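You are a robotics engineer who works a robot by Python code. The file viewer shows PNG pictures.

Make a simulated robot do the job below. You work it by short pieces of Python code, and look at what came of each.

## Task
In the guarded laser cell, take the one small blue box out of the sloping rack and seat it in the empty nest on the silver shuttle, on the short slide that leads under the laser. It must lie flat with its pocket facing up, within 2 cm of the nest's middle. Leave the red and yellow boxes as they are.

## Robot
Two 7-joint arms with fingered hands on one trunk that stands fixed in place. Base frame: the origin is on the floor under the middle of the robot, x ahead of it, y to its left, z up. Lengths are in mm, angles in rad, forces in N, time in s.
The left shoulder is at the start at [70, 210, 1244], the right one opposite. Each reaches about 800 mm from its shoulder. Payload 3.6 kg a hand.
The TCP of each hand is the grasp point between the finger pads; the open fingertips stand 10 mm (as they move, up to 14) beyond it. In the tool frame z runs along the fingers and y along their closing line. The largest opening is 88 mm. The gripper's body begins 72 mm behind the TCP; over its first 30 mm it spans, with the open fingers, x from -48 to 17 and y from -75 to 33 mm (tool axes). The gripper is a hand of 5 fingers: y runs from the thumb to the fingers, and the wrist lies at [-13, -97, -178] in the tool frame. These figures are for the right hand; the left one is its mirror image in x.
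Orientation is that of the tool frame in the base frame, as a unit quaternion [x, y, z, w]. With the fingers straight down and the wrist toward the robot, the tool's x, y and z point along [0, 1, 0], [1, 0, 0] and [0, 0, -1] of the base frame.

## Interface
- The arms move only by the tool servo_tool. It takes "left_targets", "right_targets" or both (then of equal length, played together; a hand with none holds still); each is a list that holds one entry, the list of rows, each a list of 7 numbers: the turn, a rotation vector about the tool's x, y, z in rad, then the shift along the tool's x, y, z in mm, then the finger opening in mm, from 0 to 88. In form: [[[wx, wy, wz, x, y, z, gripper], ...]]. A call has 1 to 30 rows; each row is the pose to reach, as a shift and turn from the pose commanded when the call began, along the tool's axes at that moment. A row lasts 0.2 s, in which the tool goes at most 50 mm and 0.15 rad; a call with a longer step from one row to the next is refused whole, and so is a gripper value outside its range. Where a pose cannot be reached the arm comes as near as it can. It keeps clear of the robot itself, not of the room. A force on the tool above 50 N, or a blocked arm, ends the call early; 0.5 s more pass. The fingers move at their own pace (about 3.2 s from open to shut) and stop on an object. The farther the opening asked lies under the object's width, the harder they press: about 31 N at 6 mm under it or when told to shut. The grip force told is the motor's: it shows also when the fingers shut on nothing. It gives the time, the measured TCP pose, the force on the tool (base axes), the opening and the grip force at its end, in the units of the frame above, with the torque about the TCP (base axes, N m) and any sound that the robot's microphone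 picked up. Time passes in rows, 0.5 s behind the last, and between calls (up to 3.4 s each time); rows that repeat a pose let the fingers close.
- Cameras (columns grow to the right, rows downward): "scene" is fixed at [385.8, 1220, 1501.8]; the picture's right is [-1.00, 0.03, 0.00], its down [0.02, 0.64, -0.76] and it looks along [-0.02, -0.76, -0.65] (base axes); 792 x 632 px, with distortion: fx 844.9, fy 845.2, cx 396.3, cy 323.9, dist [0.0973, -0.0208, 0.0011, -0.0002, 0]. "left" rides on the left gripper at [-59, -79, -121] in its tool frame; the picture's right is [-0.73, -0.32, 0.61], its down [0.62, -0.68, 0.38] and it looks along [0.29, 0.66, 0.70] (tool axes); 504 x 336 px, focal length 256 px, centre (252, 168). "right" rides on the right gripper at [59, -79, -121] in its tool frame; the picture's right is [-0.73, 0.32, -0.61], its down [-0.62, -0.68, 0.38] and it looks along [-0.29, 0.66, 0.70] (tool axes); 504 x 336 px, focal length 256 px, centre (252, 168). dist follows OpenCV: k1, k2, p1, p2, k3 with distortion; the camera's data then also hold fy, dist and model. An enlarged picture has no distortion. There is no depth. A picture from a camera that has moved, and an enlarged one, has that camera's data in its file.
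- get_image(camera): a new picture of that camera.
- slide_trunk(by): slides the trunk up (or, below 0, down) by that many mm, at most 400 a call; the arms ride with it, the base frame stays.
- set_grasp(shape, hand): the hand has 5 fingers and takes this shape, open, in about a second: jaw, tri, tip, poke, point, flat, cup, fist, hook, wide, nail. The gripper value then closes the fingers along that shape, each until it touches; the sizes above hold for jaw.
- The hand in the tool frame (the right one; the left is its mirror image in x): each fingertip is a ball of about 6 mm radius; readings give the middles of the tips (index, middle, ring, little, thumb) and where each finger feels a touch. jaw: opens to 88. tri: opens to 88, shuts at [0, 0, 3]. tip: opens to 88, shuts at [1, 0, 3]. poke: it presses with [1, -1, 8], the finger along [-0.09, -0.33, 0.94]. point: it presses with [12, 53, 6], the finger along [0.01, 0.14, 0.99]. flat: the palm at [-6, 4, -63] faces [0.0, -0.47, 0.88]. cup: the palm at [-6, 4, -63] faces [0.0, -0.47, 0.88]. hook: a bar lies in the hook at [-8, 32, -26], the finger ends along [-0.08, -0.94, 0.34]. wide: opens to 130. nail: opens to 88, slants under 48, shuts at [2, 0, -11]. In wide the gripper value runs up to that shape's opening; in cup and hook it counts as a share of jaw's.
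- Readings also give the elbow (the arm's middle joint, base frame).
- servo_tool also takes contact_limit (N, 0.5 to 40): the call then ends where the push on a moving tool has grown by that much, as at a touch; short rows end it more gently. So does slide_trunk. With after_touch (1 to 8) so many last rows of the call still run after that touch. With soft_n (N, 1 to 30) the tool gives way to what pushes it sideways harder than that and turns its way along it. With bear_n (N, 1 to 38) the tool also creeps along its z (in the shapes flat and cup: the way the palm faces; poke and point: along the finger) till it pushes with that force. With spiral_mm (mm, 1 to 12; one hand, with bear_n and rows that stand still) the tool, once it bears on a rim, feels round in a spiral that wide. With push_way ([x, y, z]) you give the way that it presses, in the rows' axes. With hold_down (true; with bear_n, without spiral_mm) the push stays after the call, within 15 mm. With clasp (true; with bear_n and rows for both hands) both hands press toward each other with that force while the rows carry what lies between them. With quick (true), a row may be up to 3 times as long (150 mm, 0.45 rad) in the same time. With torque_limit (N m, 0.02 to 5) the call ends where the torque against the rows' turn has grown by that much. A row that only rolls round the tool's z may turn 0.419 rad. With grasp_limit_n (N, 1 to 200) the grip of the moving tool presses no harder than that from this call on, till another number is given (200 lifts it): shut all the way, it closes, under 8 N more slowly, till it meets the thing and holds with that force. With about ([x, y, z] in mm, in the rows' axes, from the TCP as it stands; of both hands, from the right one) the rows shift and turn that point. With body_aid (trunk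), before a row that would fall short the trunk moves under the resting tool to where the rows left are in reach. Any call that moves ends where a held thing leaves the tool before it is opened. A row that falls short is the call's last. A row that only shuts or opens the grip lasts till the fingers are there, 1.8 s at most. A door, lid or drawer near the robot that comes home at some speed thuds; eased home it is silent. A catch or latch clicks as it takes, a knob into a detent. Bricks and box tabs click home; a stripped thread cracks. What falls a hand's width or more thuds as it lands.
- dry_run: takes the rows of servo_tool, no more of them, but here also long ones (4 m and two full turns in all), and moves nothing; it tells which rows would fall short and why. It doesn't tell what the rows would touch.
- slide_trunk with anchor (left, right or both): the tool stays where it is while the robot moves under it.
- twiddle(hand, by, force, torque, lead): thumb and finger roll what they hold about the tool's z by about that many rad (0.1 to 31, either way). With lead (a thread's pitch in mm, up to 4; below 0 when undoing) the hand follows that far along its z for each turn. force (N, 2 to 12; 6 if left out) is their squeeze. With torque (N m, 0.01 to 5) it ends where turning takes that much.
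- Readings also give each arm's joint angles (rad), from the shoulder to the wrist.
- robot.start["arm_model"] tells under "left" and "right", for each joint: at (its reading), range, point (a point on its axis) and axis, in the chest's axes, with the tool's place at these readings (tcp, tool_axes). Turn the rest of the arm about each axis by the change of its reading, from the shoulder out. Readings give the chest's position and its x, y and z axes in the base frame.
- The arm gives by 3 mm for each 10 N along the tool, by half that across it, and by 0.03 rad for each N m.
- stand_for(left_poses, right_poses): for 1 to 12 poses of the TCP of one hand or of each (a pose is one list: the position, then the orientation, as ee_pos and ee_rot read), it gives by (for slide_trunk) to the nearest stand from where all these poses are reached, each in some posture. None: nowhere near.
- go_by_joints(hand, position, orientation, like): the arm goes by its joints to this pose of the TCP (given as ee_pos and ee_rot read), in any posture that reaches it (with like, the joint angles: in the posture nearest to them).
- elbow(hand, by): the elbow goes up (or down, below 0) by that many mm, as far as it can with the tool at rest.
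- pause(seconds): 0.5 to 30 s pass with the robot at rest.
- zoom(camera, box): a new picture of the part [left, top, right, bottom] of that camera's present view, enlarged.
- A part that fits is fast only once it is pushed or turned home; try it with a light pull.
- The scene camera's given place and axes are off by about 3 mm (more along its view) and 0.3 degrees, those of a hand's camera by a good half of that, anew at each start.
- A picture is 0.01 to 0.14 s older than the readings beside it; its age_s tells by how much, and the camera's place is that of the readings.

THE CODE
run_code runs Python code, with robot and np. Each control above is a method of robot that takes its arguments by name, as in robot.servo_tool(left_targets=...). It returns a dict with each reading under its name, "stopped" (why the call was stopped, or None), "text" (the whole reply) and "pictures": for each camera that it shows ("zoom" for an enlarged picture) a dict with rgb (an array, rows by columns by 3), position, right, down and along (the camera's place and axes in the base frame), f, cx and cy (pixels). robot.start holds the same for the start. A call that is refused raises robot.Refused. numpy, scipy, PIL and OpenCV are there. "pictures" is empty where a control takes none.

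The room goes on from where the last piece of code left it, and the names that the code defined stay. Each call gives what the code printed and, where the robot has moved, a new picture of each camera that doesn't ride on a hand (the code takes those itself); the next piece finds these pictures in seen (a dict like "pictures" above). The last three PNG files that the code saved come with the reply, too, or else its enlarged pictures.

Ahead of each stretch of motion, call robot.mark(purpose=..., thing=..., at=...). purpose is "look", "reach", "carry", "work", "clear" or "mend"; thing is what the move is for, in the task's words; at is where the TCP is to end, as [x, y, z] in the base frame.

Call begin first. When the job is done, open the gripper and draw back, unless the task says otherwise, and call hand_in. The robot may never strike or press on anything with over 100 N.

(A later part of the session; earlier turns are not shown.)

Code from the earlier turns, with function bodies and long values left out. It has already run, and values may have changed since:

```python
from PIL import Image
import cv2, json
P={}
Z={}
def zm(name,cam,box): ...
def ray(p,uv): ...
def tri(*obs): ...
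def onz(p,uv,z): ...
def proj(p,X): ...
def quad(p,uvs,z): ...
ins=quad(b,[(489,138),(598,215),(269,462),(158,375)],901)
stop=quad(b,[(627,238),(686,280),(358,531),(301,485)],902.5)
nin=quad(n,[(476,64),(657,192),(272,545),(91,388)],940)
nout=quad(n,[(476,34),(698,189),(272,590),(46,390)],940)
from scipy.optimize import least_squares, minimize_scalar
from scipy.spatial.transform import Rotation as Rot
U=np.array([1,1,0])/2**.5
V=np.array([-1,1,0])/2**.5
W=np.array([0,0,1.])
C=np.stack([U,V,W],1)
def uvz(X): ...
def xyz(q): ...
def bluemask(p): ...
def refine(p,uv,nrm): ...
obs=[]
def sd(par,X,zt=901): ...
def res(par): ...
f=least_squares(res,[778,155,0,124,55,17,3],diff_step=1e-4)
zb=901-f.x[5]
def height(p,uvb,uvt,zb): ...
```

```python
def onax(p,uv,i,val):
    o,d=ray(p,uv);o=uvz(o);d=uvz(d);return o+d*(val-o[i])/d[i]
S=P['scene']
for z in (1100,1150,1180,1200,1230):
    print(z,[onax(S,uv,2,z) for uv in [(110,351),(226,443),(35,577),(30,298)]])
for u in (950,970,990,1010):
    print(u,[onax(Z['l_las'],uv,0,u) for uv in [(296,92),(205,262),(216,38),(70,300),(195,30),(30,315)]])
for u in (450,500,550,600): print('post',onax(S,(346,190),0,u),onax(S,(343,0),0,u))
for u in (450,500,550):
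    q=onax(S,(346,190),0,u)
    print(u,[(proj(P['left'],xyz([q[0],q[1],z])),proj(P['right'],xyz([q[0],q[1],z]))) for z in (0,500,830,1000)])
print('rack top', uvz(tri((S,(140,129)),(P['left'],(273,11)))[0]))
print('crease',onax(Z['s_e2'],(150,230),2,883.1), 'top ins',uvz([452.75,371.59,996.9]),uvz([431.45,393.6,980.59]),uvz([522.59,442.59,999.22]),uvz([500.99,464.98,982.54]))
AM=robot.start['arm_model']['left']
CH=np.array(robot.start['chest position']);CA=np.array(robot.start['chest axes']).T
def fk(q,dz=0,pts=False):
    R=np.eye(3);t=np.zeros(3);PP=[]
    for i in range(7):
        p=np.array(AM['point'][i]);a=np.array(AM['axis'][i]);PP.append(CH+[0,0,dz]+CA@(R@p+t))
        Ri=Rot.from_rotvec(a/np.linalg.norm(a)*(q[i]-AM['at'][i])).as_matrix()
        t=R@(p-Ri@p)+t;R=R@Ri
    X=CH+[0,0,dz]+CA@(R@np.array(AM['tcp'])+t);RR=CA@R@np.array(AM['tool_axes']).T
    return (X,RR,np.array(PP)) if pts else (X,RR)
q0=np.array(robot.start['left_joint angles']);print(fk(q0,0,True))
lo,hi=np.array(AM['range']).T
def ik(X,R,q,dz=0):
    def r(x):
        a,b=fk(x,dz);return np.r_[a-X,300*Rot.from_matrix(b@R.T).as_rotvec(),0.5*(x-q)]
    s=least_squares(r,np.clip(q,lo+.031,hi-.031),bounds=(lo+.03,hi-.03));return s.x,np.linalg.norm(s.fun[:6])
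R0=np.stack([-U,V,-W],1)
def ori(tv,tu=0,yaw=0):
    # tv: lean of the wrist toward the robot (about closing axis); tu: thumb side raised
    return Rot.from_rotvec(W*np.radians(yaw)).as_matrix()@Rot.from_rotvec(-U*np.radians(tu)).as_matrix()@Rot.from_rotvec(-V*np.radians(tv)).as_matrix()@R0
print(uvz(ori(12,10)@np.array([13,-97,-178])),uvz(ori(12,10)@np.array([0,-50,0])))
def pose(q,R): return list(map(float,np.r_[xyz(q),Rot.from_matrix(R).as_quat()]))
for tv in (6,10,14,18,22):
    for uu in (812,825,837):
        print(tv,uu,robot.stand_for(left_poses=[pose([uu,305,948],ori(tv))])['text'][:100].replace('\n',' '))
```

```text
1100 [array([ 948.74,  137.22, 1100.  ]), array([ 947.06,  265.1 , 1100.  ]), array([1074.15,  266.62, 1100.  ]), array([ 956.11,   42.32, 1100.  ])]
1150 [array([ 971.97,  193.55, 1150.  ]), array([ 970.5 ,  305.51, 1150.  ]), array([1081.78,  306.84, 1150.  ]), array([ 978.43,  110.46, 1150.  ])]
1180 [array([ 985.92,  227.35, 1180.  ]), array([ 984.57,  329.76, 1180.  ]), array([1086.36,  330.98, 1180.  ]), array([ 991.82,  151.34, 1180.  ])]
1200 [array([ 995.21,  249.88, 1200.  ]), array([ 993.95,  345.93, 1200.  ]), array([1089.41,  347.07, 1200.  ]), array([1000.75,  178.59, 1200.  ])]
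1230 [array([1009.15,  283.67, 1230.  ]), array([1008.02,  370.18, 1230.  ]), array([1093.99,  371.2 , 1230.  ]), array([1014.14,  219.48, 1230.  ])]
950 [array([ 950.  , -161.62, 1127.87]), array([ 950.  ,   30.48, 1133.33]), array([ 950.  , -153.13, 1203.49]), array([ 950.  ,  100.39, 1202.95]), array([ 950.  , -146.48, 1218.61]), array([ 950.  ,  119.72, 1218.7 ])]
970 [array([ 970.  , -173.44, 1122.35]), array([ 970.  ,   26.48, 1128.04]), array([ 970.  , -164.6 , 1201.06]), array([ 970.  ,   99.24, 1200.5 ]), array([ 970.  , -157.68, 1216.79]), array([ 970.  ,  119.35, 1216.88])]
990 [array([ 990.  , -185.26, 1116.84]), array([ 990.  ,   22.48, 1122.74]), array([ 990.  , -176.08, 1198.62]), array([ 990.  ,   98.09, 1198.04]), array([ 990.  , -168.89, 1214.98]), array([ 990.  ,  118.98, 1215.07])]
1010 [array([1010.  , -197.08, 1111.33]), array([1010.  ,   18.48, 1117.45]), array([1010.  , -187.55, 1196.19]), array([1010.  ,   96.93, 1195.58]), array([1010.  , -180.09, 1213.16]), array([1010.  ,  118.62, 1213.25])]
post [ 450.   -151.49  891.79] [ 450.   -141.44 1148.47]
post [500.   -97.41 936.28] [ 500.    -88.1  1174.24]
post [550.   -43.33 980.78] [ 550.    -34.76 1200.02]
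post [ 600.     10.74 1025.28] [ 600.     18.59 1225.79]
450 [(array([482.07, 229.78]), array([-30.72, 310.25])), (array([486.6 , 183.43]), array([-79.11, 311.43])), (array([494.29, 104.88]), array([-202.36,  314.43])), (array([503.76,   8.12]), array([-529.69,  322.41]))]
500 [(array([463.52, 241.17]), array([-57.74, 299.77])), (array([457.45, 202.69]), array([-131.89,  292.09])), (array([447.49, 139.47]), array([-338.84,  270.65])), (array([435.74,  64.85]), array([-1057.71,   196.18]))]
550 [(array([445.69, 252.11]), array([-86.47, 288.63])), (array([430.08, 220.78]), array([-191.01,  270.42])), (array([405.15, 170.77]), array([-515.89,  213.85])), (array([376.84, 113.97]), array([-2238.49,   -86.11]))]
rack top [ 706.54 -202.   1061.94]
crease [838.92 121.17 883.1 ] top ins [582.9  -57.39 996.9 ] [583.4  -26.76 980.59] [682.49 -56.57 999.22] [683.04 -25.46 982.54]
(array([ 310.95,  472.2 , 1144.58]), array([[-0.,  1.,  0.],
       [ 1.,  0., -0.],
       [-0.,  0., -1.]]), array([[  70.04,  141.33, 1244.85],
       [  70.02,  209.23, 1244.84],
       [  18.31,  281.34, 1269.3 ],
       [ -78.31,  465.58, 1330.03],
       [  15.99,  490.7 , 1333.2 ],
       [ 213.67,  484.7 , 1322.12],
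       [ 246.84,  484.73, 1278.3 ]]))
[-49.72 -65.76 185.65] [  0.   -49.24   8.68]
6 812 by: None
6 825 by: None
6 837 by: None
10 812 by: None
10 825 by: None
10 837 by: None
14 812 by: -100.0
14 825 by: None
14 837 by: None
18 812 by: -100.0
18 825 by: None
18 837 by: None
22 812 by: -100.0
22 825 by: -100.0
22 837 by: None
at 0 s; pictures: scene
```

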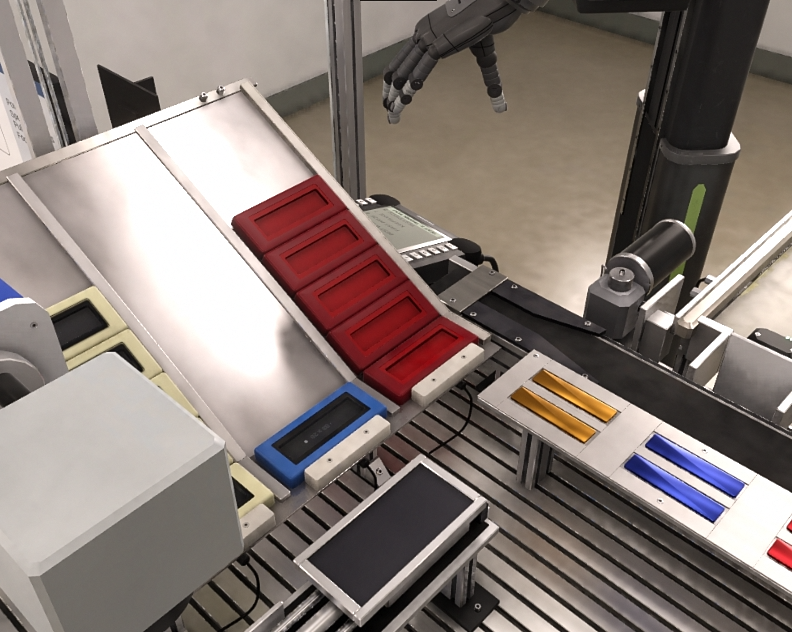

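```python
for e in (0.035,0.1,0.2,0.3,0.4,0.5,0.6,0.7,0.8,0.9,1.0):
    q=q0.copy();q[3]=e;_,_,pp=fk(q,0,True);print(e,round(np.linalg.norm(pp[5]-pp[1]),1),end='; ')
print()
sh=uvz([70,209.2,1244.8])
for tv in (0,6,10,14,18,22):
    print(tv,[round(np.linalg.norm(np.array([uu,305,948])+uvz(ori(tv)@np.array([13,-97,-178]))-sh+[0,0,110])) for uu in (781,795,805,812,825,837)])
Rr=P['right']
for a,b in [((98,65),(85,58)),((152,77),(210,84)),((98,65),(210,84)),((152,77),(209,152))]:
    print(tri((S,a),(Rr,b)))
for z in (1150,1100,1050,1000,950):
    print(z,[onz(Rr,uv,z) for uv in [(85,58),(210,84),(209,152),(168,188),(72,198),(248,95),(328,15)]])
for z in (1100,1050,1000,950): print(z,proj(Rr,[620,23,z]),proj(Rr,[518,23,z]),proj(S,[620,23,z]))
```

```text
0.035 599.0; 0.1 600.2; 0.2 600.9; 0.3 600.1; 0.4 597.7; 0.5 593.9; 0.6 588.6; 0.7 581.8; 0.8 573.6; 0.9 563.9; 1.0 552.8; 
0 [581, 595, 605, 612, 624, 636]
6 [563, 577, 586, 593, 606, 618]
10 [551, 565, 575, 581, 594, 606]
14 [539, 553, 563, 570, 583, 594]
18 [528, 542, 552, 558, 571, 583]
22 [517, 531, 541, 548, 560, 572]
(array([ 694.58,  188.9 , 1035.16]), [38.66, 38.66])
(array([ 702.96,   95.13, 1024.81]), [26.65, 26.65])
(array([ 756.07,   91.97, 1016.86]), [1.01, 1.01])
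(array([702.17,  38.26, 976.66]), [0.83, 0.83])
1150 [array([ 553.75,  121.4 , 1150.  ]), array([ 590.16,   85.12, 1150.  ]), array([ 556.78,   67.07, 1150.  ]), array([ 532.22,   71.89, 1150.  ]), array([ 512.43,   91.39, 1150.  ]), array([ 605.43,   66.9 , 1150.  ]), array([ 823.42,   42.58, 1150.  ])]
1100 [array([ 593.55,  145.83, 1100.  ]), array([ 651.87,   87.73, 1100.  ]), array([ 598.41,   58.8 , 1100.  ]), array([ 559.07,   66.52, 1100.  ]), array([ 527.37,   97.77, 1100.  ]), array([ 676.32,   58.53, 1100.  ]), array([1025.48,   19.59, 1100.  ])]
1050 [array([ 633.35,  170.26, 1050.  ]), array([ 713.58,   90.33, 1050.  ]), array([ 640.04,   50.54, 1050.  ]), array([ 585.92,   61.16, 1050.  ]), array([ 542.31,  104.14, 1050.  ]), array([ 747.21,   50.16, 1050.  ]), array([1227.54,   -3.41, 1050.  ])]
1000 [array([ 673.16,  194.69, 1000.  ]), array([ 775.29,   92.93, 1000.  ]), array([ 681.66,   42.28, 1000.  ]), array([ 612.77,   55.79, 1000.  ]), array([ 557.24,  110.52, 1000.  ]), array([ 818.11,   41.8 , 1000.  ]), array([1429.6 ,  -26.41, 1000.  ])]
950 [array([712.96, 219.11, 950.  ]), array([837.  ,  95.53, 950.  ]), array([723.29,  34.02, 950.  ]), array([639.62,  50.43, 950.  ]), array([572.18, 116.89, 950.  ]), array([889.  ,  33.43, 950.  ]), array([1631.66,  -49.4 ,  950.  ])]
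1100 [257.35 163.89] [194.88 299.17] [197.95 -15.33]
1050 [223.   185.72] [159.77 301.21] [203.85  22.05]
1000 [197.64 201.83] [136.94 302.54] [209.36  57.2 ]
950 [178.15 214.22] [120.91 303.47] [214.53  90.35]
at 0 s; pictures: none, as the robot has not moved
```

```python
robot.mark(purpose='reach',thing='small blue box',at=list(map(float,xyz([786,150,950]))))
r=robot.set_grasp(shape='tri',hand='left');print(r['text'])
last=r
def cur(r): return np.array(r['left_ee_pos']),Rot.from_quat(r['left_ee_rot']).as_matrix()
def rows_from(X0,R0_,poses):
    return [[*map(float,Rot.from_matrix(R0_.T@R).as_rotvec()),*map(float,R0_.T@(X-X0)),float(g)] for X,R,g in poses]
def slerp(Ra,Rb,s): return Ra@Rot.from_rotvec(s*Rot.from_matrix(Ra.T@Rb).as_rotvec()).as_matrix()
def ease(n): t=np.arange(1,n+1)/n; return t*t*(3-2*t)
Xc,Rc=cur(r)
Xg=xyz([786,150,1055]);Rg=ori(12)
poses=[(Xc+(Xg-Xc)*s,slerp(Rc,Rg,s),88+(66-88)*s) for s in ease(26)]
rows=rows_from(Xc,Rc,poses)
print(robot.dry_run(left_targets=[rows])['text'])
q=q0.copy()
for X,R,g in poses[1::2]:
    q,e=ik(X,R,q);_,_,pp=fk(q,0,True);print(q,round(e,1),uvz(pp[3]),uvz(pp[5]),uvz(X+R@[-59,-79,-121]))
zm('s_hand2','scene',[350,0,550,160]);
```

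```text
time_s: 0.9
left_ee_pos: [313.3, 474.8, 1142.9]
left_ee_rot: [0.707, 0.707, -0.001, 0.0]
left_ft_force: [-0.5, 0.6, -0.5]
left_wrist_torque: [-0.01, 0.02, -0.01]
left_gripper_width: 86.3
left_grip_force: 0.0
left_shape: tri
left_fingertips: [[-6.8, 49.3, 2.2], [6.4, 50.0, 2.8], [21.6, -6.3, -44.4], [31.3, -7.0, -48.0], [0.0, -49.5, 0.4]]
left_joint angles: [1.127, 2.239, -1.08, 2.21, 1.843, -0.869, 0.04]
left_elbow: [-78.5, 466.8, 1327.6]
right_ee_pos: [568.7, 22.9, 1113.4]
right_ee_rot: [0.707, 0.707, 0.0, -0.001]
right_ft_force: [0.9, 0.2, -0.6]
right_wrist_torque: [0.0, 0.03, -0.02]
right_gripper_width: 87.6
right_grip_force: 0.0
right_shape: jaw
right_fingertips: [[5.7, 49.4, 1.9], [-8.0, 50.1, 2.6], [-22.8, 50.0, 0.4], [-35.9, 48.3, -16.2], [-0.2, -50.6, 0.1]]
right_joint angles: [1.894, 0.257, -1.829, 1.607, -1.913, 1.255, -1.695]
right_elbow: [358.3, -258.7, 1333.8]
trunk travel left (down, up): [-780.0, 160.0]
chest position: [2.3, 0.9, 1244.7]
chest axes: [[1.0, -0.0001, -0.0017], [0.0001, 1.0, -0.0016], [0.0017, 0.0016, 1.0]]
every row is in reach
left fingertips at the last pose, as now bent (base frame): [[419.0, 701.0, 1055.0], [408.0, 692.0, 1051.0], [431.0, 636.0, 1094.0], [425.0, 627.0, 1095.0], [484.0, 626.0, 1055.0]]
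[ 1.11  2.23 -1.08  2.2   1.81 -0.85  0.09] 0.0 [ 278.3   382.89 1331.61] [ 498.53  190.49 1318.89] [ 463.08  125.58 1262.39]
[ 1.07  2.23 -1.08  2.2   1.71 -0.82  0.25] 0.0 [ 281.89  380.27 1336.58] [ 500.36  186.81 1313.61] [ 472.56  117.78 1257.73]
[ 1.03  2.2  -1.07  2.2   1.55 -0.8   0.52] 0.0 [ 290.71  376.53 1339.42] [ 504.43  179.4  1305.61] [ 489.02  105.77 1250.82]
[ 1.01  2.15 -1.07  2.19  1.34 -0.86  0.85] 0.0 [ 306.9   372.09 1334.9 ] [ 512.28  167.26 1295.63] [ 513.38   90.9  1242.44]
[ 0.98  2.06 -1.06  2.15  1.16 -0.99  1.17] 0.0 [ 330.53  364.78 1324.41] [ 525.75  150.36 1284.48] [ 546.02   75.29 1233.34]
[ 0.96  1.95 -1.03  2.09  1.04 -1.17  1.45] 0.0 [ 359.6   352.63 1308.67] [ 546.26  129.99 1272.98] [ 586.15   61.53 1224.18]
[ 0.94  1.81 -1.    1.98  0.96 -1.37  1.67] 0.0 [ 390.35  335.11 1286.72] [ 574.07  108.58 1261.89] [ 631.53   52.   1215.44]
[ 0.22  1.82 -0.41  1.83  1.03 -1.38  1.95] 0.0 [ 417.64  302.39 1314.83] [ 607.75   88.93 1251.79] [ 678.66   48.11 1207.44]
[-0.28  1.91 -0.04  1.66  1.16 -1.38  2.15] 0.0 [ 441.68  264.5  1332.91] [ 644.26   73.26 1243.1 ] [ 723.55   49.79 1200.38]
[-0.57  2.01  0.12  1.47  1.32 -1.37  2.27] 0.0 [ 460.81  226.15 1341.33] [ 679.53   62.58 1236.04] [ 762.47   55.47 1194.42]
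[-0.76  2.08  0.22  1.29  1.46 -1.37  2.33] 0.0 [ 474.84  195.58 1337.59] [ 709.22   56.53 1230.77] [ 792.55   62.67 1189.77]
[-0.88  2.13  0.27  1.15  1.56 -1.38  2.35] 0.0 [ 483.5   174.48 1330.7 ] [ 729.4    53.84 1227.44] [ 811.77   68.63 1186.72]
[-0.92  2.15  0.27  1.09  1.6  -1.38  2.35] 0.0 [ 486.47  165.72 1328.05] [ 736.76   53.13 1226.27] [ 818.55   71.   1185.62]
s_hand2 (632, 792, 3) {'position': array([ 385.8, 1220. , 1501.8]), 'right': array([-1.  ,  0.03,  0.  ]), 'down': array([ 0.02,  0.64, -0.76]), 'along': array([-0.02, -0.76, -0.65]), 'f': 3364.0, 'cx': 183.5, 'cy': 1273.2, 'age_s': 0.098}
at 1 s; pictures: scene, s_hand2.png
```

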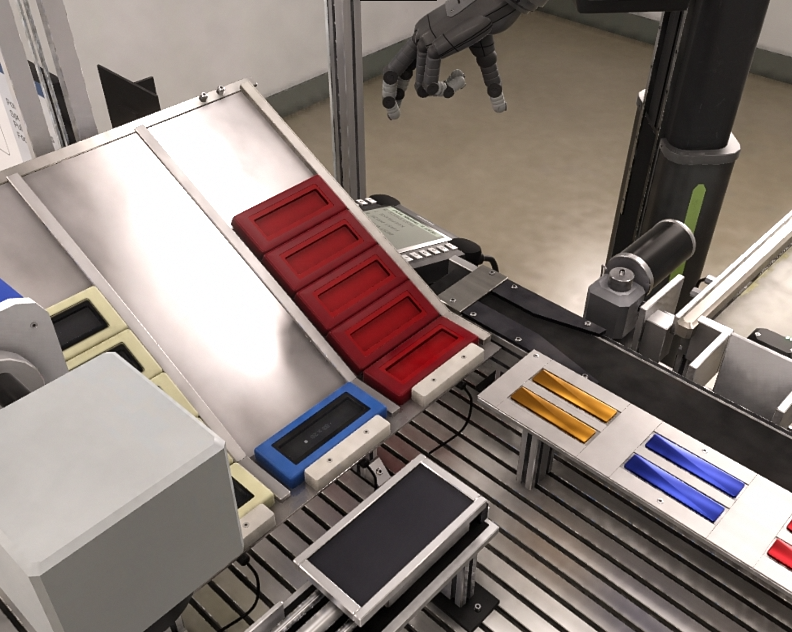

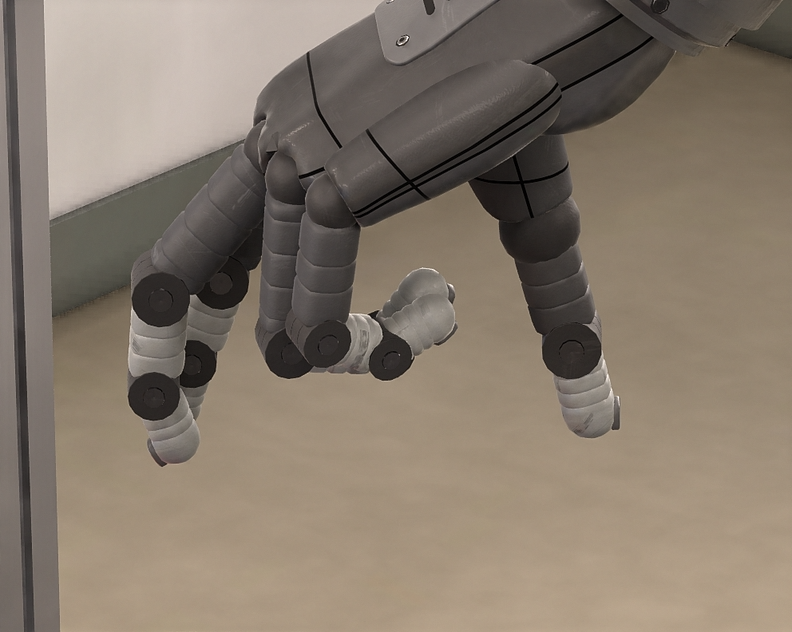

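```python
def sim(path,q,n=6,show=True):
    X,R=fk(q,path[0][2])
    for (g,Rg,dz) in path:
        X,R=fk(q,dz);Xg=xyz(g);em=0
        for s in np.linspace(0,1,n+1)[1:]:
            q,e=ik(X+(Xg-X)*s,slerp(R,Rg,s),q,dz);em=max(em,e)
        _,_,pp=fk(q,dz,True)
        if show: print(g,q,round(em,1),'elbow',uvz(pp[3]))
    return q
for tv,dz in ((13,-100),(14,-80)):
    print(tv,dz)
    sim([([784,148,950-dz],ori(tv,8),0),([784,148,914],ori(tv,8),dz),([784,128,914],ori(tv,8),dz),([754,135,900],ori(tv,8),dz),([760,160,960],ori(tv,6),dz),([790,240,975],ori(tv,2),dz),([813,305,965],ori(tv),dz),([813,305,950],ori(tv),dz)],q0.copy(),10)
    print(robot.stand_for(left_poses=[pose([784,128,914],ori(tv,8)),pose([754,135,900],ori(tv,8)),pose([760,160,960],ori(tv,6)),pose([813,305,950],ori(tv))])['text'])
```

```text
13 -100
[784, 148, 1050] [-0.84  2.08  0.27  1.14  1.62 -1.32  2.35] 0.0 elbow [ 479.8   190.67 1327.03]
[784, 148, 914] [-0.95  2.08  0.29  1.13  1.63 -1.25  2.39] 0.0 elbow [ 485.8   183.43 1212.78]
[784, 128, 914] [-0.99  2.12  0.32  1.12  1.66 -1.25  2.41] 0.0 elbow [ 489.21  169.74 1213.93]
[754, 135, 900] [-0.87  2.05  0.24  1.31  1.56 -1.26  2.54] 0.0 elbow [ 480.07  196.99 1218.28]
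[760, 160, 960] [-0.66  2.03  0.16  1.3   1.53 -1.38  2.43] 0.0 elbow [ 466.9   216.09 1237.23]
[790, 240, 975] [-0.66  1.98  0.12  1.08  1.49 -1.35  2.2 ] 0.0 elbow [ 466.08  225.88 1225.93]
[813, 305, 965] [-0.88  1.96  0.19  0.8   1.57 -1.23  1.99] 0.0 elbow [ 475.76  218.15 1201.33]
[813, 305, 950] [-0.93  1.96  0.2   0.79  1.59 -1.2   2.01] 0.0 elbow [ 477.87  215.99 1195.1 ]
by: None
14 -80
[784, 148, 1030] [-0.89  2.06  0.28  1.16  1.6  -1.28  2.4 ] 0.0 elbow [ 482.06  190.46 1319.06]
[784, 148, 914] [-1.01  2.08  0.31  1.13  1.62 -1.2   2.43] 0.0 elbow [ 488.26  181.42 1224.23]
[784, 128, 914] [-1.05  2.12  0.33  1.12  1.64 -1.21  2.46] 0.0 elbow [ 491.63  167.74 1225.14]
[754, 135, 900] [-0.93  2.05  0.25  1.31  1.54 -1.21  2.58] 0.0 elbow [ 483.28  193.53 1229.94]
[760, 160, 960] [-0.71  2.01  0.18  1.32  1.5  -1.35  2.47] 0.0 elbow [ 469.55  216.49 1248.54]
[790, 240, 975] [-0.7   1.96  0.13  1.1   1.47 -1.31  2.25] 0.0 elbow [ 467.56  227.81 1237.52]
[813, 305, 965] [-0.92  1.95  0.2   0.82  1.55 -1.19  2.04] 0.0 elbow [ 476.31  220.19 1213.77]
[813, 305, 950] [-0.98  1.95  0.22  0.81  1.57 -1.16  2.06] 0.0 elbow [ 478.73  217.   1207.29]
by: -100.0
at 1 s; pictures: scene
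```

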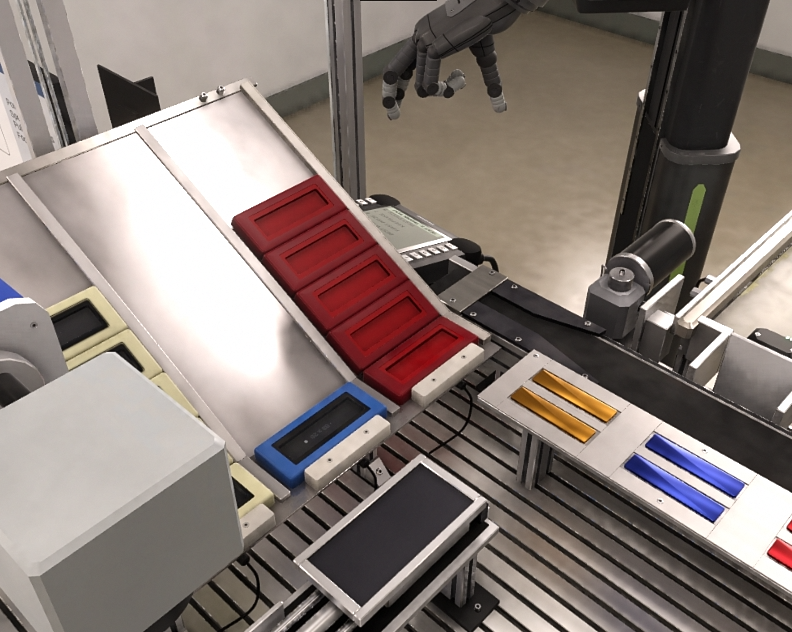

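```python
def rep(r):
    X,R=cur(r)
    print('t',r['time_s'],'stopped',r['stopped'],'TCP uvz',uvz(X),'F',uvz(r['left_ft_force']),'T',uvz(r['left_wrist_torque']),'w',r['left_gripper_width'],'gf',r['left_grip_force'])
    ft=np.array(r['left_fingertips']);print(' tips idx/mid/thumb',[uvz(X+R@ft[i]) for i in (0,1,4)],'\n tool',ft[[0,1,4]].tolist(),'q',r['left_joint angles'],'elbow',uvz(r['left_elbow']))
    for l in r['text'].split('\n'):
        if not l.startswith(('time_s','left_ee','left_ft','left_wrist','left_grip','left_shape','left_fingertips','left_joint','left_elbow','right_','trunk','chest')): print('  >',l)
Xc,Rc=cur(last)
RG=ori(15,8);Xg=xyz([783,148,1022])
poses=[(Xc+(Xg-Xc)*s,slerp(Rc,RG,s),86+(62-86)*s) for s in ease(26)]
rows=rows_from(Xc,Rc,poses)
d=robot.dry_run(left_targets=[rows])['text'];print(d)
if d.startswith('every row'):
    robot.mark(purpose='reach',thing='small blue box',at=list(map(float,xyz([783,148,942]))))
    last=robot.servo_tool(left_targets=[rows]);rep(last)
    CMD=(Xg,RG)
    if last['stopped'] is None and np.linalg.norm(cur(last)[0]-Xg)<8:
        P['l1']=robot.get_image(camera='left')['pictures']['left']
        last=robot.slide_trunk(by=-80);rep(last);print(last['right_ee_pos'],last['right_ft_force'],last['chest position'])
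        CMD=(Xg+[0,0,-80],RG)
def snap(n,cam='left'):
    p=robot.get_image(camera=cam)['pictures'][cam];P[n]=p
    Image.fromarray(p['rgb']).resize((p['rgb'].shape[1]*2,p['rgb'].shape[0]*2),Image.LANCZOS).save(n+'.png')
if 'l1' in P: Image.fromarray(P['l1']['rgb']).resize((1008,672),Image.LANCZOS).save('l1.png')
snap('l2')
```

```text
every row is in reach
left fingertips at the last pose, as now bent (base frame): [[418.0, 697.0, 1016.0], [409.0, 688.0, 1011.0], [426.0, 635.0, 1060.0], [420.0, 626.0, 1061.0], [483.0, 623.0, 1029.0]]
t 7.6 stopped None TCP uvz [ 780.93  148.21 1022.5 ] F [-0.28 -0.14 -0.5 ] T [-0.04  0.01 -0.02] w 61.5 gf 0.0
 tips idx/mid/thumb [array([ 788.64,  184.35, 1015.91]), array([ 774.16,  183.35, 1012.51]), array([ 780.95,  110.21, 1025.88])] 
 tool [[-7.1, 36.7, 3.4], [7.8, 36.2, 3.1], [0.5, -38.1, 1.9]] q [-0.831, 2.093, 0.162, 1.22, 1.63, -1.216, 2.459] elbow [ 475.25  191.13 1332.1 ]
  > left joints allow a turn about the tool's z of: [2.793, -0.524]
t 9.1 stopped None TCP uvz [782.41 148.99 943.2 ] F [-0.64 -0.49 -0.1 ] T [ 0.01 -0.03  0.  ] w 61.5 gf 0.1
 tips idx/mid/thumb [array([790.12, 185.13, 936.61]), array([775.64, 184.13, 933.21]), array([782.44, 110.99, 946.58])] 
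 tool [[-7.1, 36.7, 3.4], [7.8, 36.2, 3.1], [0.5, -38.1, 1.9]] q [-0.824, 2.098, 0.152, 1.218, 1.639, -1.213, 2.454] elbow [ 480.62  190.   1251.3 ]
[568.4, 22.6, 1032.9] [0.5, 0.7, 0.3] [3.5, 1.9, 1163.4]
at 9 s; pictures: scene, l1.png, l2.png
```

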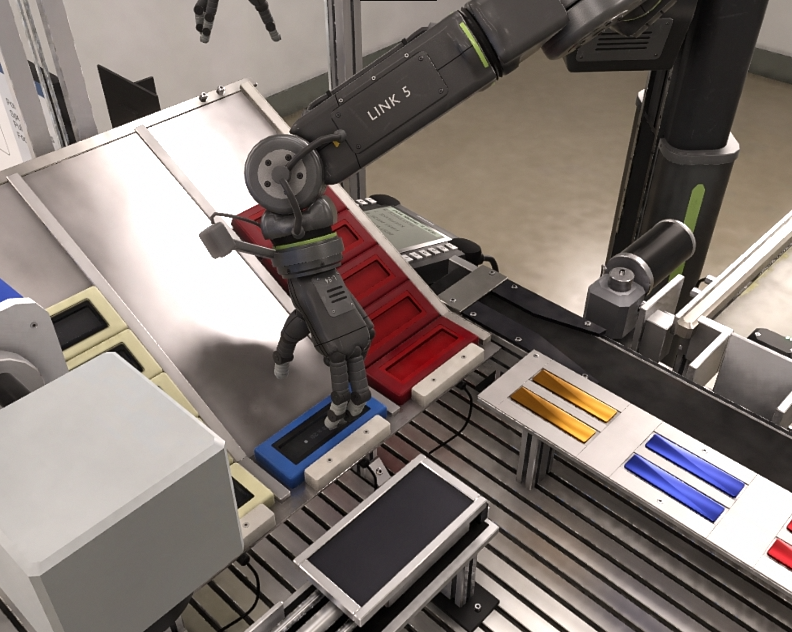

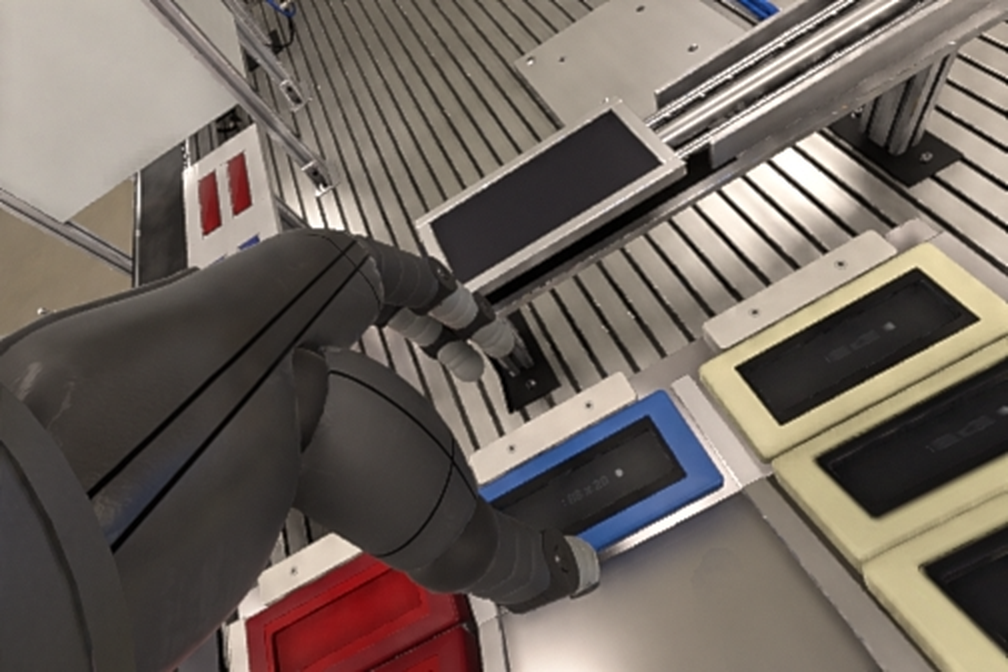

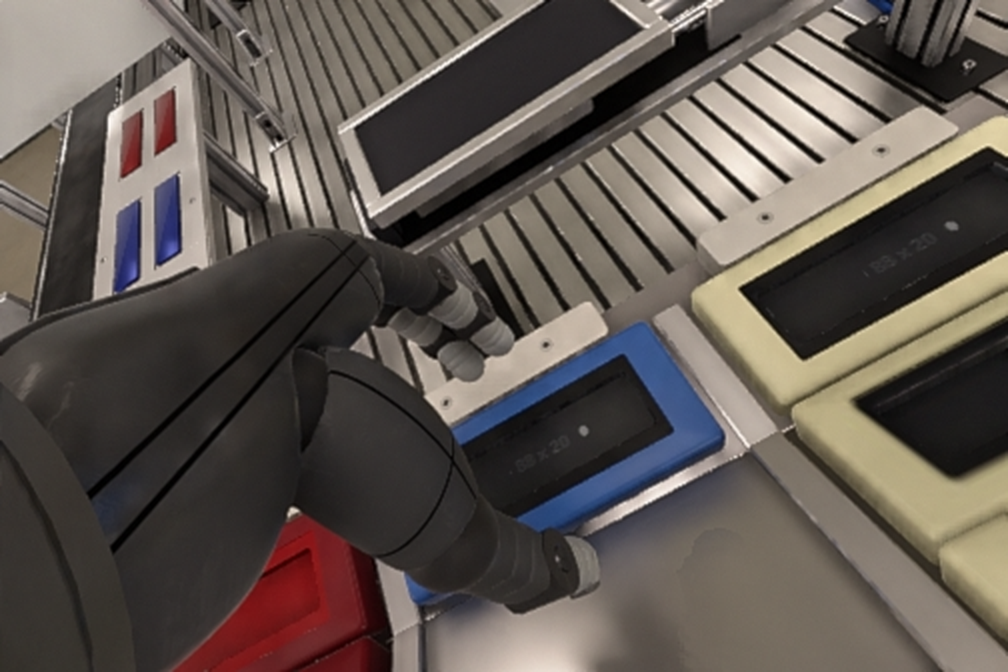

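```python
R2=last
def zm2(name,cam,box):
    p=robot.zoom(camera=cam,box=box)['pictures']['zoom'];Z[name]=p
    im=Image.fromarray(p['rgb'])
    if cam!='scene':
        im=im.resize((1008,672),Image.LANCZOS);p=dict(p);p['rgb']=np.array(im);p['f']*=2;p['cx']*=2;p['cy']*=2;Z[name]=p
    im.save(name+'.png')
zm2('l2_box','left',[200,135,380,255])
zm2('l2_nest','left',[160,0,352,128])
zm2('s2_tips','scene',[255,350,395,462])
```

```text
at 9 s; pictures: l2_box.png, l2_nest.png, s2_tips.png
```

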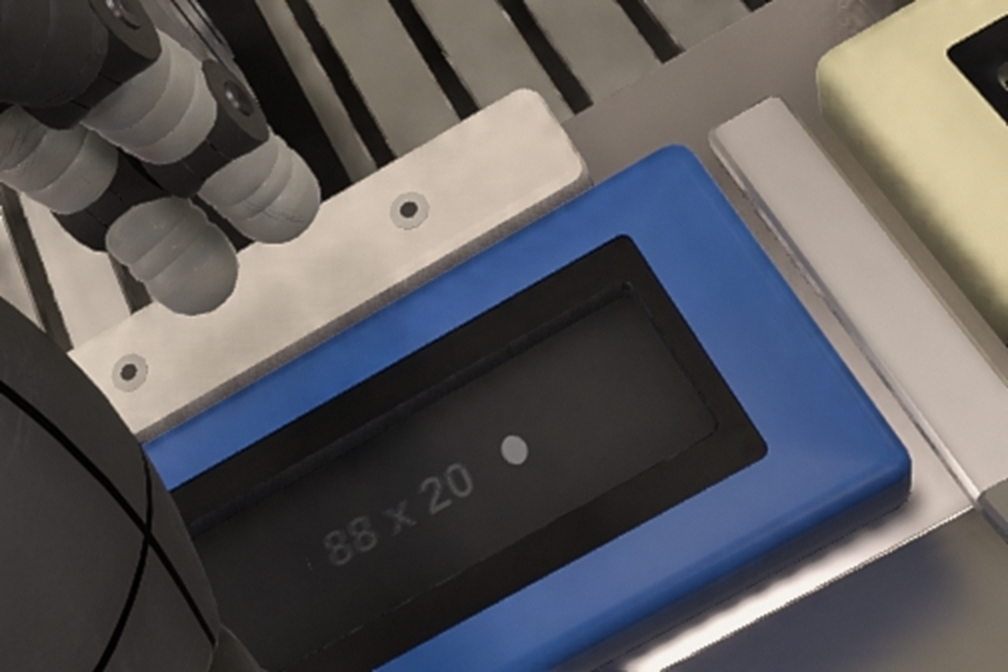

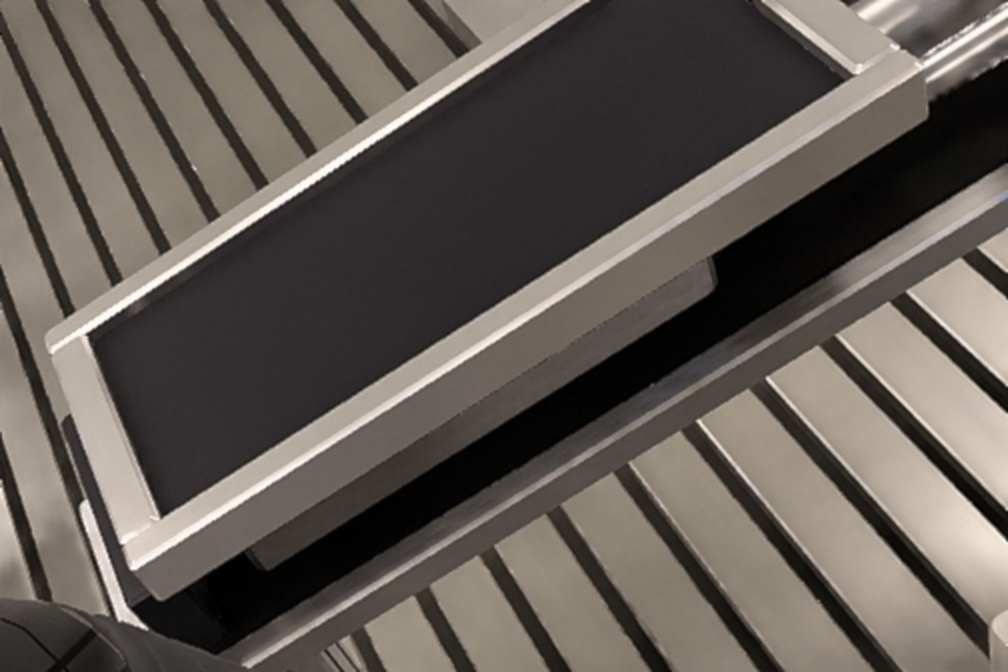

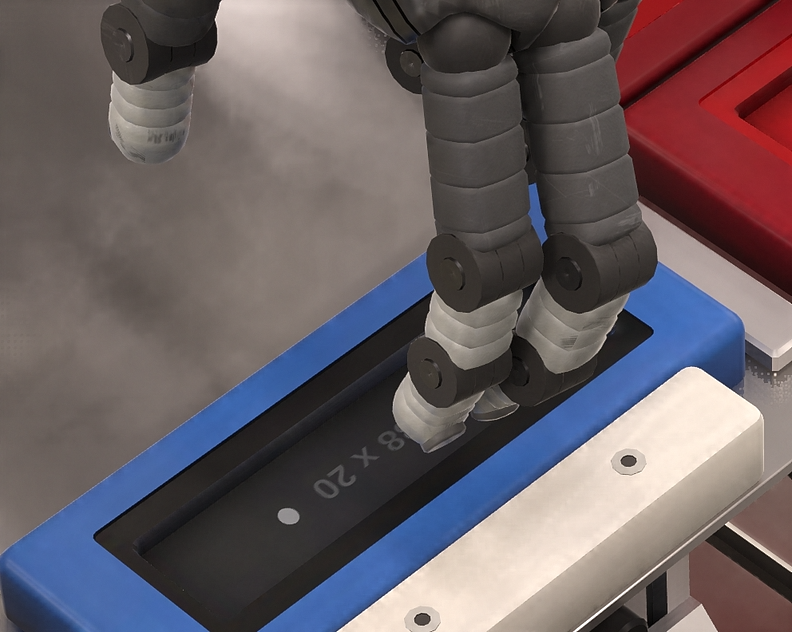

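```python
def scaled(p,k): 
    p=dict(p);p['f']*=k;p['cx']*=k;p['cy']*=k;return p
Z['l1']=scaled(P['l1'],2);Z['l2']=scaled(P['l2'],2);Z['l0']=scaled(P['left'],2)
feat={
 'screwN':[('s2_tips',(628.5,461)),('s_blue',(577,316)),('l2_box',(129,372.5)),('l1',(511.5,449))],
 'screwF':[('s2_tips',(422.5,619.5)),('s_blue',(416,439)),('l2_box',(409,210)),('l1',(588.5,406))],
 'dot':[('s2_tips',(288.5,516.5)),('s_e2',(622,103)),('l2_box',(514,450)),('l1',(619,472.5))],
 'insFF':[('s_e2',(537,310)),('l2_box',(629,231)),('l1',(649,414))],
 'insFR':[('s_e2',(314,134)),('l2_box',(770,453)),('l1',(688,475))],
 'insNR':[('s_e1',(229,230)),('l_e1',(179,170))],
 'railF':[('s_e2',(487,538)),('l2_box',(709,131))],
 'railF2':[('s_e2',(403,599)),('l2_box',(778,95))],
 'nestNR':[('s_nest',(476,63)),('l2_nest',(158,519))],
 'nestNF':[('s_nest',(659,190)),('l2_nest',(85,335)),('l1',(429,224))],
 'nestFR':[('s_nest',(91,388)),('l2_nest',(857,73)),('l_b',(177,194)),('l1',(665,163))],
 'nestFF':[('s_nest',(272,546)),('l_b',(131,321)),('l1',(611,107))],
 'scr1':[('s_red',(540,87)),('l_a',(443,166))],'scr2':[('s_red',(629,146)),('l_a',(428,244))],'scr3':[('s_red',(588,337)),('l_a',(253,282))],
 'scr4':[('s_red',(456,438)),('l1',(293.5,571))],
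 'idx':[('s2_tips',(429,410)),('l2_box',(277,201))],
 'idxDIP':[('s2_tips',(430,374)),('l2_box',(235,95))],
 'idxPIP':[('s2_tips',(452,273)),('l2_box',(115,8))],
 'thumb':[('s2_tips',(149,124)),('l2',(572,566))],
 'thumbIP':[('s2_tips',(119,46)),('l2',(561,563))],
}
names=list(feat)
def corr(p,cs,ch):
    p=dict(p);isS=abs(p['position'][1]-1220)<1;c=cs if isS else ch
    M=np.stack([p['right'],p['down'],p['along']],1);p['position']=p['position']+M@c[:3];M=M@Rot.from_rotvec(c[3:]).as_matrix()
    p['right'],p['down'],p['along']=M.T;return p
X2,Rm2=cur(R2);ft=np.array(R2['left_fingertips']);known={'idx':X2+Rm2@ft[0],'thumb':X2+Rm2@ft[4]}
def ba(x):
    cs,ch=x[:6],x[6:12];pts=x[12:].reshape(-1,3);out=[cs[:3]/[3,3,5],cs[3:]/.005,ch[:3]/1.5,ch[3:]/.003]
    for n,X in zip(names,pts):
        for c,uv in feat[n]:
            o,d=ray(corr(Z[c],cs,ch),uv);sg=.25 if c[0]=='s' or c.startswith('l2') else .8
            if n.startswith(('idx','thumb')): sg=.6
            out.append(np.cross(X-o,d)/sg)
        if n in known: out.append((X-known[n])/.8)
    o,d=ray(corr(Z['l2_box'],cs,ch),(191,268));out.append(np.cross(X2+Rm2@ft[1]-o,d)/.8)
    return np.concatenate(out)
x0=np.r_[np.zeros(12),np.concatenate([tri(*[(Z[c],uv) for c,uv in feat[n]])[0] for n in names])]
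s=least_squares(ba,x0,x_scale='jac');cs,ch=s.x[:6],s.x[6:12];print(cs[:3],np.degrees(cs[3:]),ch[:3],np.degrees(ch[3:]),s.cost)
F={n:uvz(X) for n,X in zip(names,s.x[12:].reshape(-1,3))}
for n,X in zip(names,x0[12:].reshape(-1,3)): print(n,F[n],'raw',uvz(X))
print({k:uvz(v) for k,v in known.items()})
cz=lambda n:corr(Z[n],cs,ch)
for u in (780,782,784): print('midDIP',onax(cz('s2_tips'),(518,372),0,u),'midPIP',onax(cz('s2_tips'),(568,272),0,u-6))
```

```text
[ -2.51  22.02 -18.23] [ 1.91  0.42 -0.79] [0.16 0.71 3.37] [ 0.06  0.33 -0.59] 861.8564159731964
screwN [749.96 191.67 903.12] raw [751.72 191.52 902.64]
screwF [798.32 192.28 902.1 ] raw [799.6  191.75 902.17]
dot [795.25 155.15 897.38] raw [796.17 154.79 895.91]
insFF [823.39 173.4  900.21] raw [823.68 173.1  900.11]
insFR [823.5  137.75 901.16] raw [823.62 137.62 899.82]
insNR [723.02 136.42 903.53] raw [728.77 138.65 901.4 ]
railF [842.02 185.99 889.57] raw [843.25 184.89 890.07]
railF2 [853.2  185.76 889.21] raw [854.34 184.51 889.89]
nestNR [766.43 277.56 938.89] raw [769.07 275.98 941.45]
nestNF [765.63 338.29 937.64] raw [767.95 335.46 941.19]
nestFR [901.6  280.79 937.16] raw [901.24 278.47 941.18]
nestFF [901.62 339.66 935.13] raw [901.31 337.37 941.85]
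scr1 [533.82 118.21 910.84] raw [538.97 118.85 897.92]
scr2 [535.01 149.73 908.85] raw [540.76 150.89 897.25]
scr3 [601.48 191.41 908.98] raw [608.52 193.2  902.67]
scr4 [638.54 184.08 897.97] raw [633.16 185.54 907.12]
idx [787.45 183.52 936.48] raw [787.78 182.59 936.17]
idxDIP [789.87 188.21 950.79] raw [791.31 188.07 951.54]
idxPIP [785.44 189.85 971.48] raw [786.91 189.91 972.5 ]
thumb [781.27 108.64 948.15] raw [780.81 107.22 945.51]
thumbIP [783.59 106.32 967.81] raw [783.24 105.75 964.5 ]
{'idx': array([790.12, 185.13, 936.61]), 'thumb': array([782.44, 110.99, 946.58])}
midDIP [780.   197.9  950.64] midPIP [774.   203.78 972.61]
midDIP [782.   200.07 953.53] midPIP [776.   205.88 975.34]
midDIP [784.   202.24 956.42] midPIP [778.   207.98 978.07]
at 9 s; pictures: none, as the robot has not moved
```

```python
feat.pop('scr4');names=list(feat)
x0=np.r_[np.zeros(12),np.concatenate([tri(*[(Z[c],uv) for c,uv in feat[n]])[0] for n in names])]
s=least_squares(ba,x0,x_scale='jac',loss='soft_l1',f_scale=2);cs,ch=s.x[:6],s.x[6:12];print(cs[:3],np.degrees(cs[3:]),ch[:3],np.degrees(ch[3:]),s.cost)
F={n:uvz(X) for n,X in zip(names,s.x[12:].reshape(-1,3))}
for n,X in zip(names,x0[12:].reshape(-1,3)): print(n,F[n],'raw',uvz(X),tri(*[(cz(c),uv) for c,uv in feat[n]])[1],uvz(tri(*[(cz(c),uv) for c,uv in feat[n]])[0]))
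print({k:uvz(v) for k,v in known.items()})
for u in (778,780,782): print('midDIP',onax(cz('s2_tips'),(518,372),0,u),'midPIP',onax(cz('s2_tips'),(568,272),0,u-6))
print(Rm2.T@(Z['l2_box']['position']-X2), cur(robot.start)[1].T@(P['left']['position']-cur(robot.start)[0]))
for i in (0,1,4): print(proj(cz('l2_box'),X2+Rm2@ft[i]),proj(cz('l2'),X2+Rm2@ft[i]),proj(cz('s2_tips'),X2+Rm2@ft[i]))
zm2('l2_f','left',[180,115,300,195]);zm2('l2_t','left',[215,250,320,320])
```

```text
[ 2.97  2.16 -1.94] [0.14 0.01 0.31] [ 2.35 -2.38  1.4 ] [-0.13  0.01  0.08] 23.80239480524918
screwN [752.8  193.23 902.3 ] raw [751.72 191.52 902.64] [0.44, 0.46, 0.13, 1.02] [752.53 193.36 902.4 ]
screwF [800.79 193.2  902.48] raw [799.6  191.75 902.17] [0.34, 0.39, 0.28, 1.01] [800.5  193.31 902.49]
dot [797.26 156.2  896.62] raw [796.17 154.79 895.91] [0.33, 0.34, 0.32, 0.97] [797.08 156.43 896.77]
insFF [825.37 174.07 900.86] raw [823.68 173.1  900.11] [0.1, 0.66, 0.75] [825.11 174.23 900.87]
insFR [825.17 138.51 901.03] raw [823.62 137.62 899.82] [0.37, 0.58, 0.9] [825.02 138.92 901.29]
insNR [726.32 138.07 900.13] raw [728.77 138.65 901.4 ] [0.33, 0.33] [726.45 137.85 900.22]
railF [844.   186.16 890.84] raw [843.25 184.89 890.07] [0.13, 0.13] [844.   186.16 890.84]
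railF2 [855.02 185.72 890.74] raw [854.34 184.51 889.89] [0.12, 0.12] [855.02 185.72 890.74]
nestNR [770.04 278.27 940.7 ] raw [769.07 275.98 941.45] [0.0, 0.0] [770.04 278.27 940.7 ]
nestNF [769.73 337.76 940.12] raw [767.95 335.46 941.19] [0.34, 0.47, 0.34] [769.61 337.61 939.93]
nestFR [902.46 278.25 940.45] raw [901.24 278.47 941.18] [0.38, 0.48, 0.46, 0.68] [902.13 278.32 940.26]
nestFF [902.58 337.18 940.2 ] raw [901.31 337.37 941.85] [0.82, 0.61, 1.12] [901.99 337.44 940.37]
scr1 [536.54 118.8  896.97] raw [538.97 118.85 897.92] [0.32, 0.32] [536.68 118.58 897.01]
scr2 [538.57 150.55 895.9 ] raw [540.76 150.89 897.25] [0.08, 0.08] [538.53 150.61 895.89]
scr3 [606.5  192.82 901.01] raw [608.52 193.2  902.67] [0.06, 0.06] [606.47 192.86 901.01]
idx [789.05 184.6  936.46] raw [787.78 182.59 936.17] [0.11, 0.11] [788.66 184.41 936.15]
idxDIP [792.18 189.95 951.41] raw [791.31 188.07 951.54] [0.23, 0.23] [792.18 189.95 951.41]
idxPIP [787.75 191.97 972.2 ] raw [786.91 189.91 972.5 ] [0.34, 0.34] [787.75 191.98 972.2 ]
thumb [782.02 109.74 946.74] raw [780.81 107.22 945.51] [0.19, 0.19] [781.82 109.3  946.54]
thumbIP [784.22 107.86 965.4 ] raw [783.24 105.75 964.5 ] [0.36, 0.36] [784.22 107.86 965.41]
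{'idx': array([790.12, 185.13, 936.61]), 'thumb': array([782.44, 110.99, 946.58])}
midDIP [778.   194.63 944.16] midPIP [772.   201.08 966.75]
midDIP [780.   196.86 947.27] midPIP [774.   203.24 969.7 ]
midDIP [782.   199.1  950.39] midPIP [776.   205.4  972.64]
[ -56.83  -80.55 -120.53] [ -59.35  -79.6  -120.53]
[282.83 189.11] [501.01 337.54] [424.81 415.48]
[196.77 264.6 ] [470.27 364.5 ] [486.25 379.16]
[476.96 806.94] [570.35 558.21] [151.82 130.83]
at 9 s; pictures: l2_f.png, l2_t.png
```

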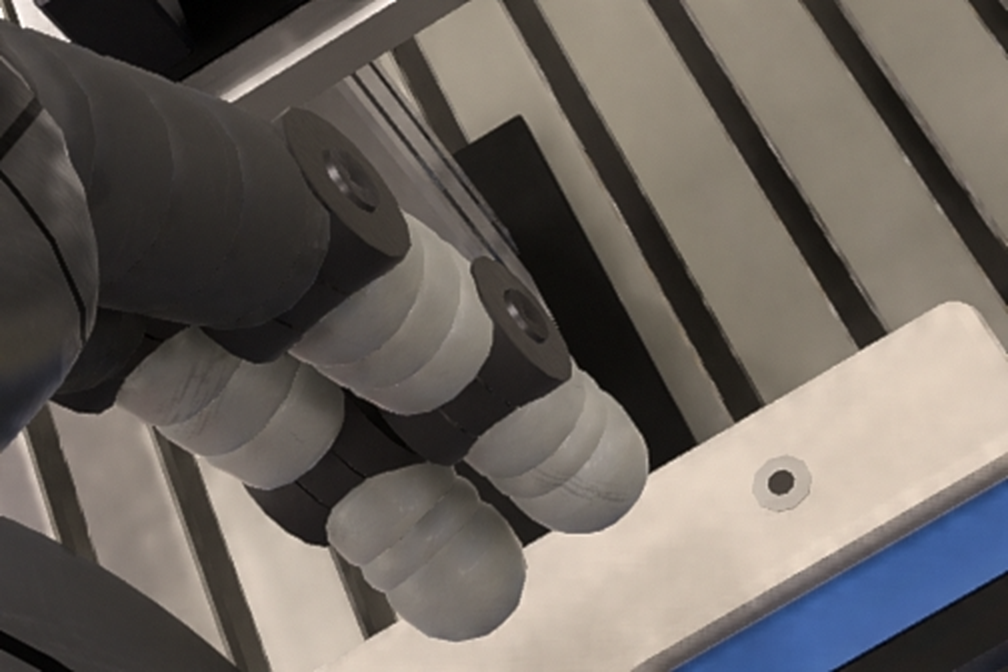

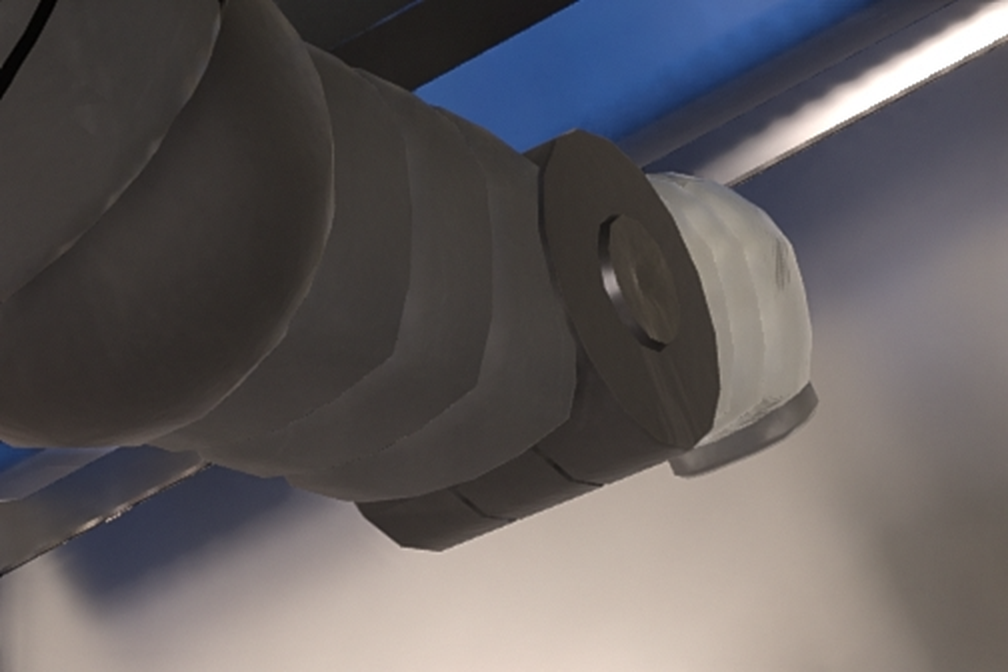

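```python
g=robot.get_image(camera='left');print(g.keys());print(g['text'])
p0=P['left'];Xs,Rs=cur(robot.start)
Mt=Rs.T@np.stack([p0['right'],p0['down'],p0['along']],1);ct=Rs.T@(p0['position']-Xs)
def tcp_from(p):
    M=np.stack([p['right'],p['down'],p['along']],1);R=M@Mt.T;return p['position']-R@ct,R
for p in (P['l1'],P['l2'],Z['l2_box'],g['pictures']['left']):
    X,R=tcp_from(p);print(uvz(X),np.degrees(Rot.from_matrix(RG.T@R).as_rotvec()))
print(uvz(X2),np.degrees(Rot.from_matrix(RG.T@Rm2).as_rotvec()))
```

```text
dict_keys(['stopped', 'text', 'taken', 'pictures'])
taken
[ 778.41  148.5  1021.94] [-0.12  0.29 -0.21]
[779.67 147.97 942.76] [-0.07  0.24 -0.21]
[779.67 147.97 942.76] [-0.07  0.24 -0.21]
[779.67 147.97 942.76] [-0.07  0.24 -0.21]
[782.41 148.99 943.2 ] [ 0.02  0.22 -0.04]
at 9 s; pictures: none, as the robot has not moved
```

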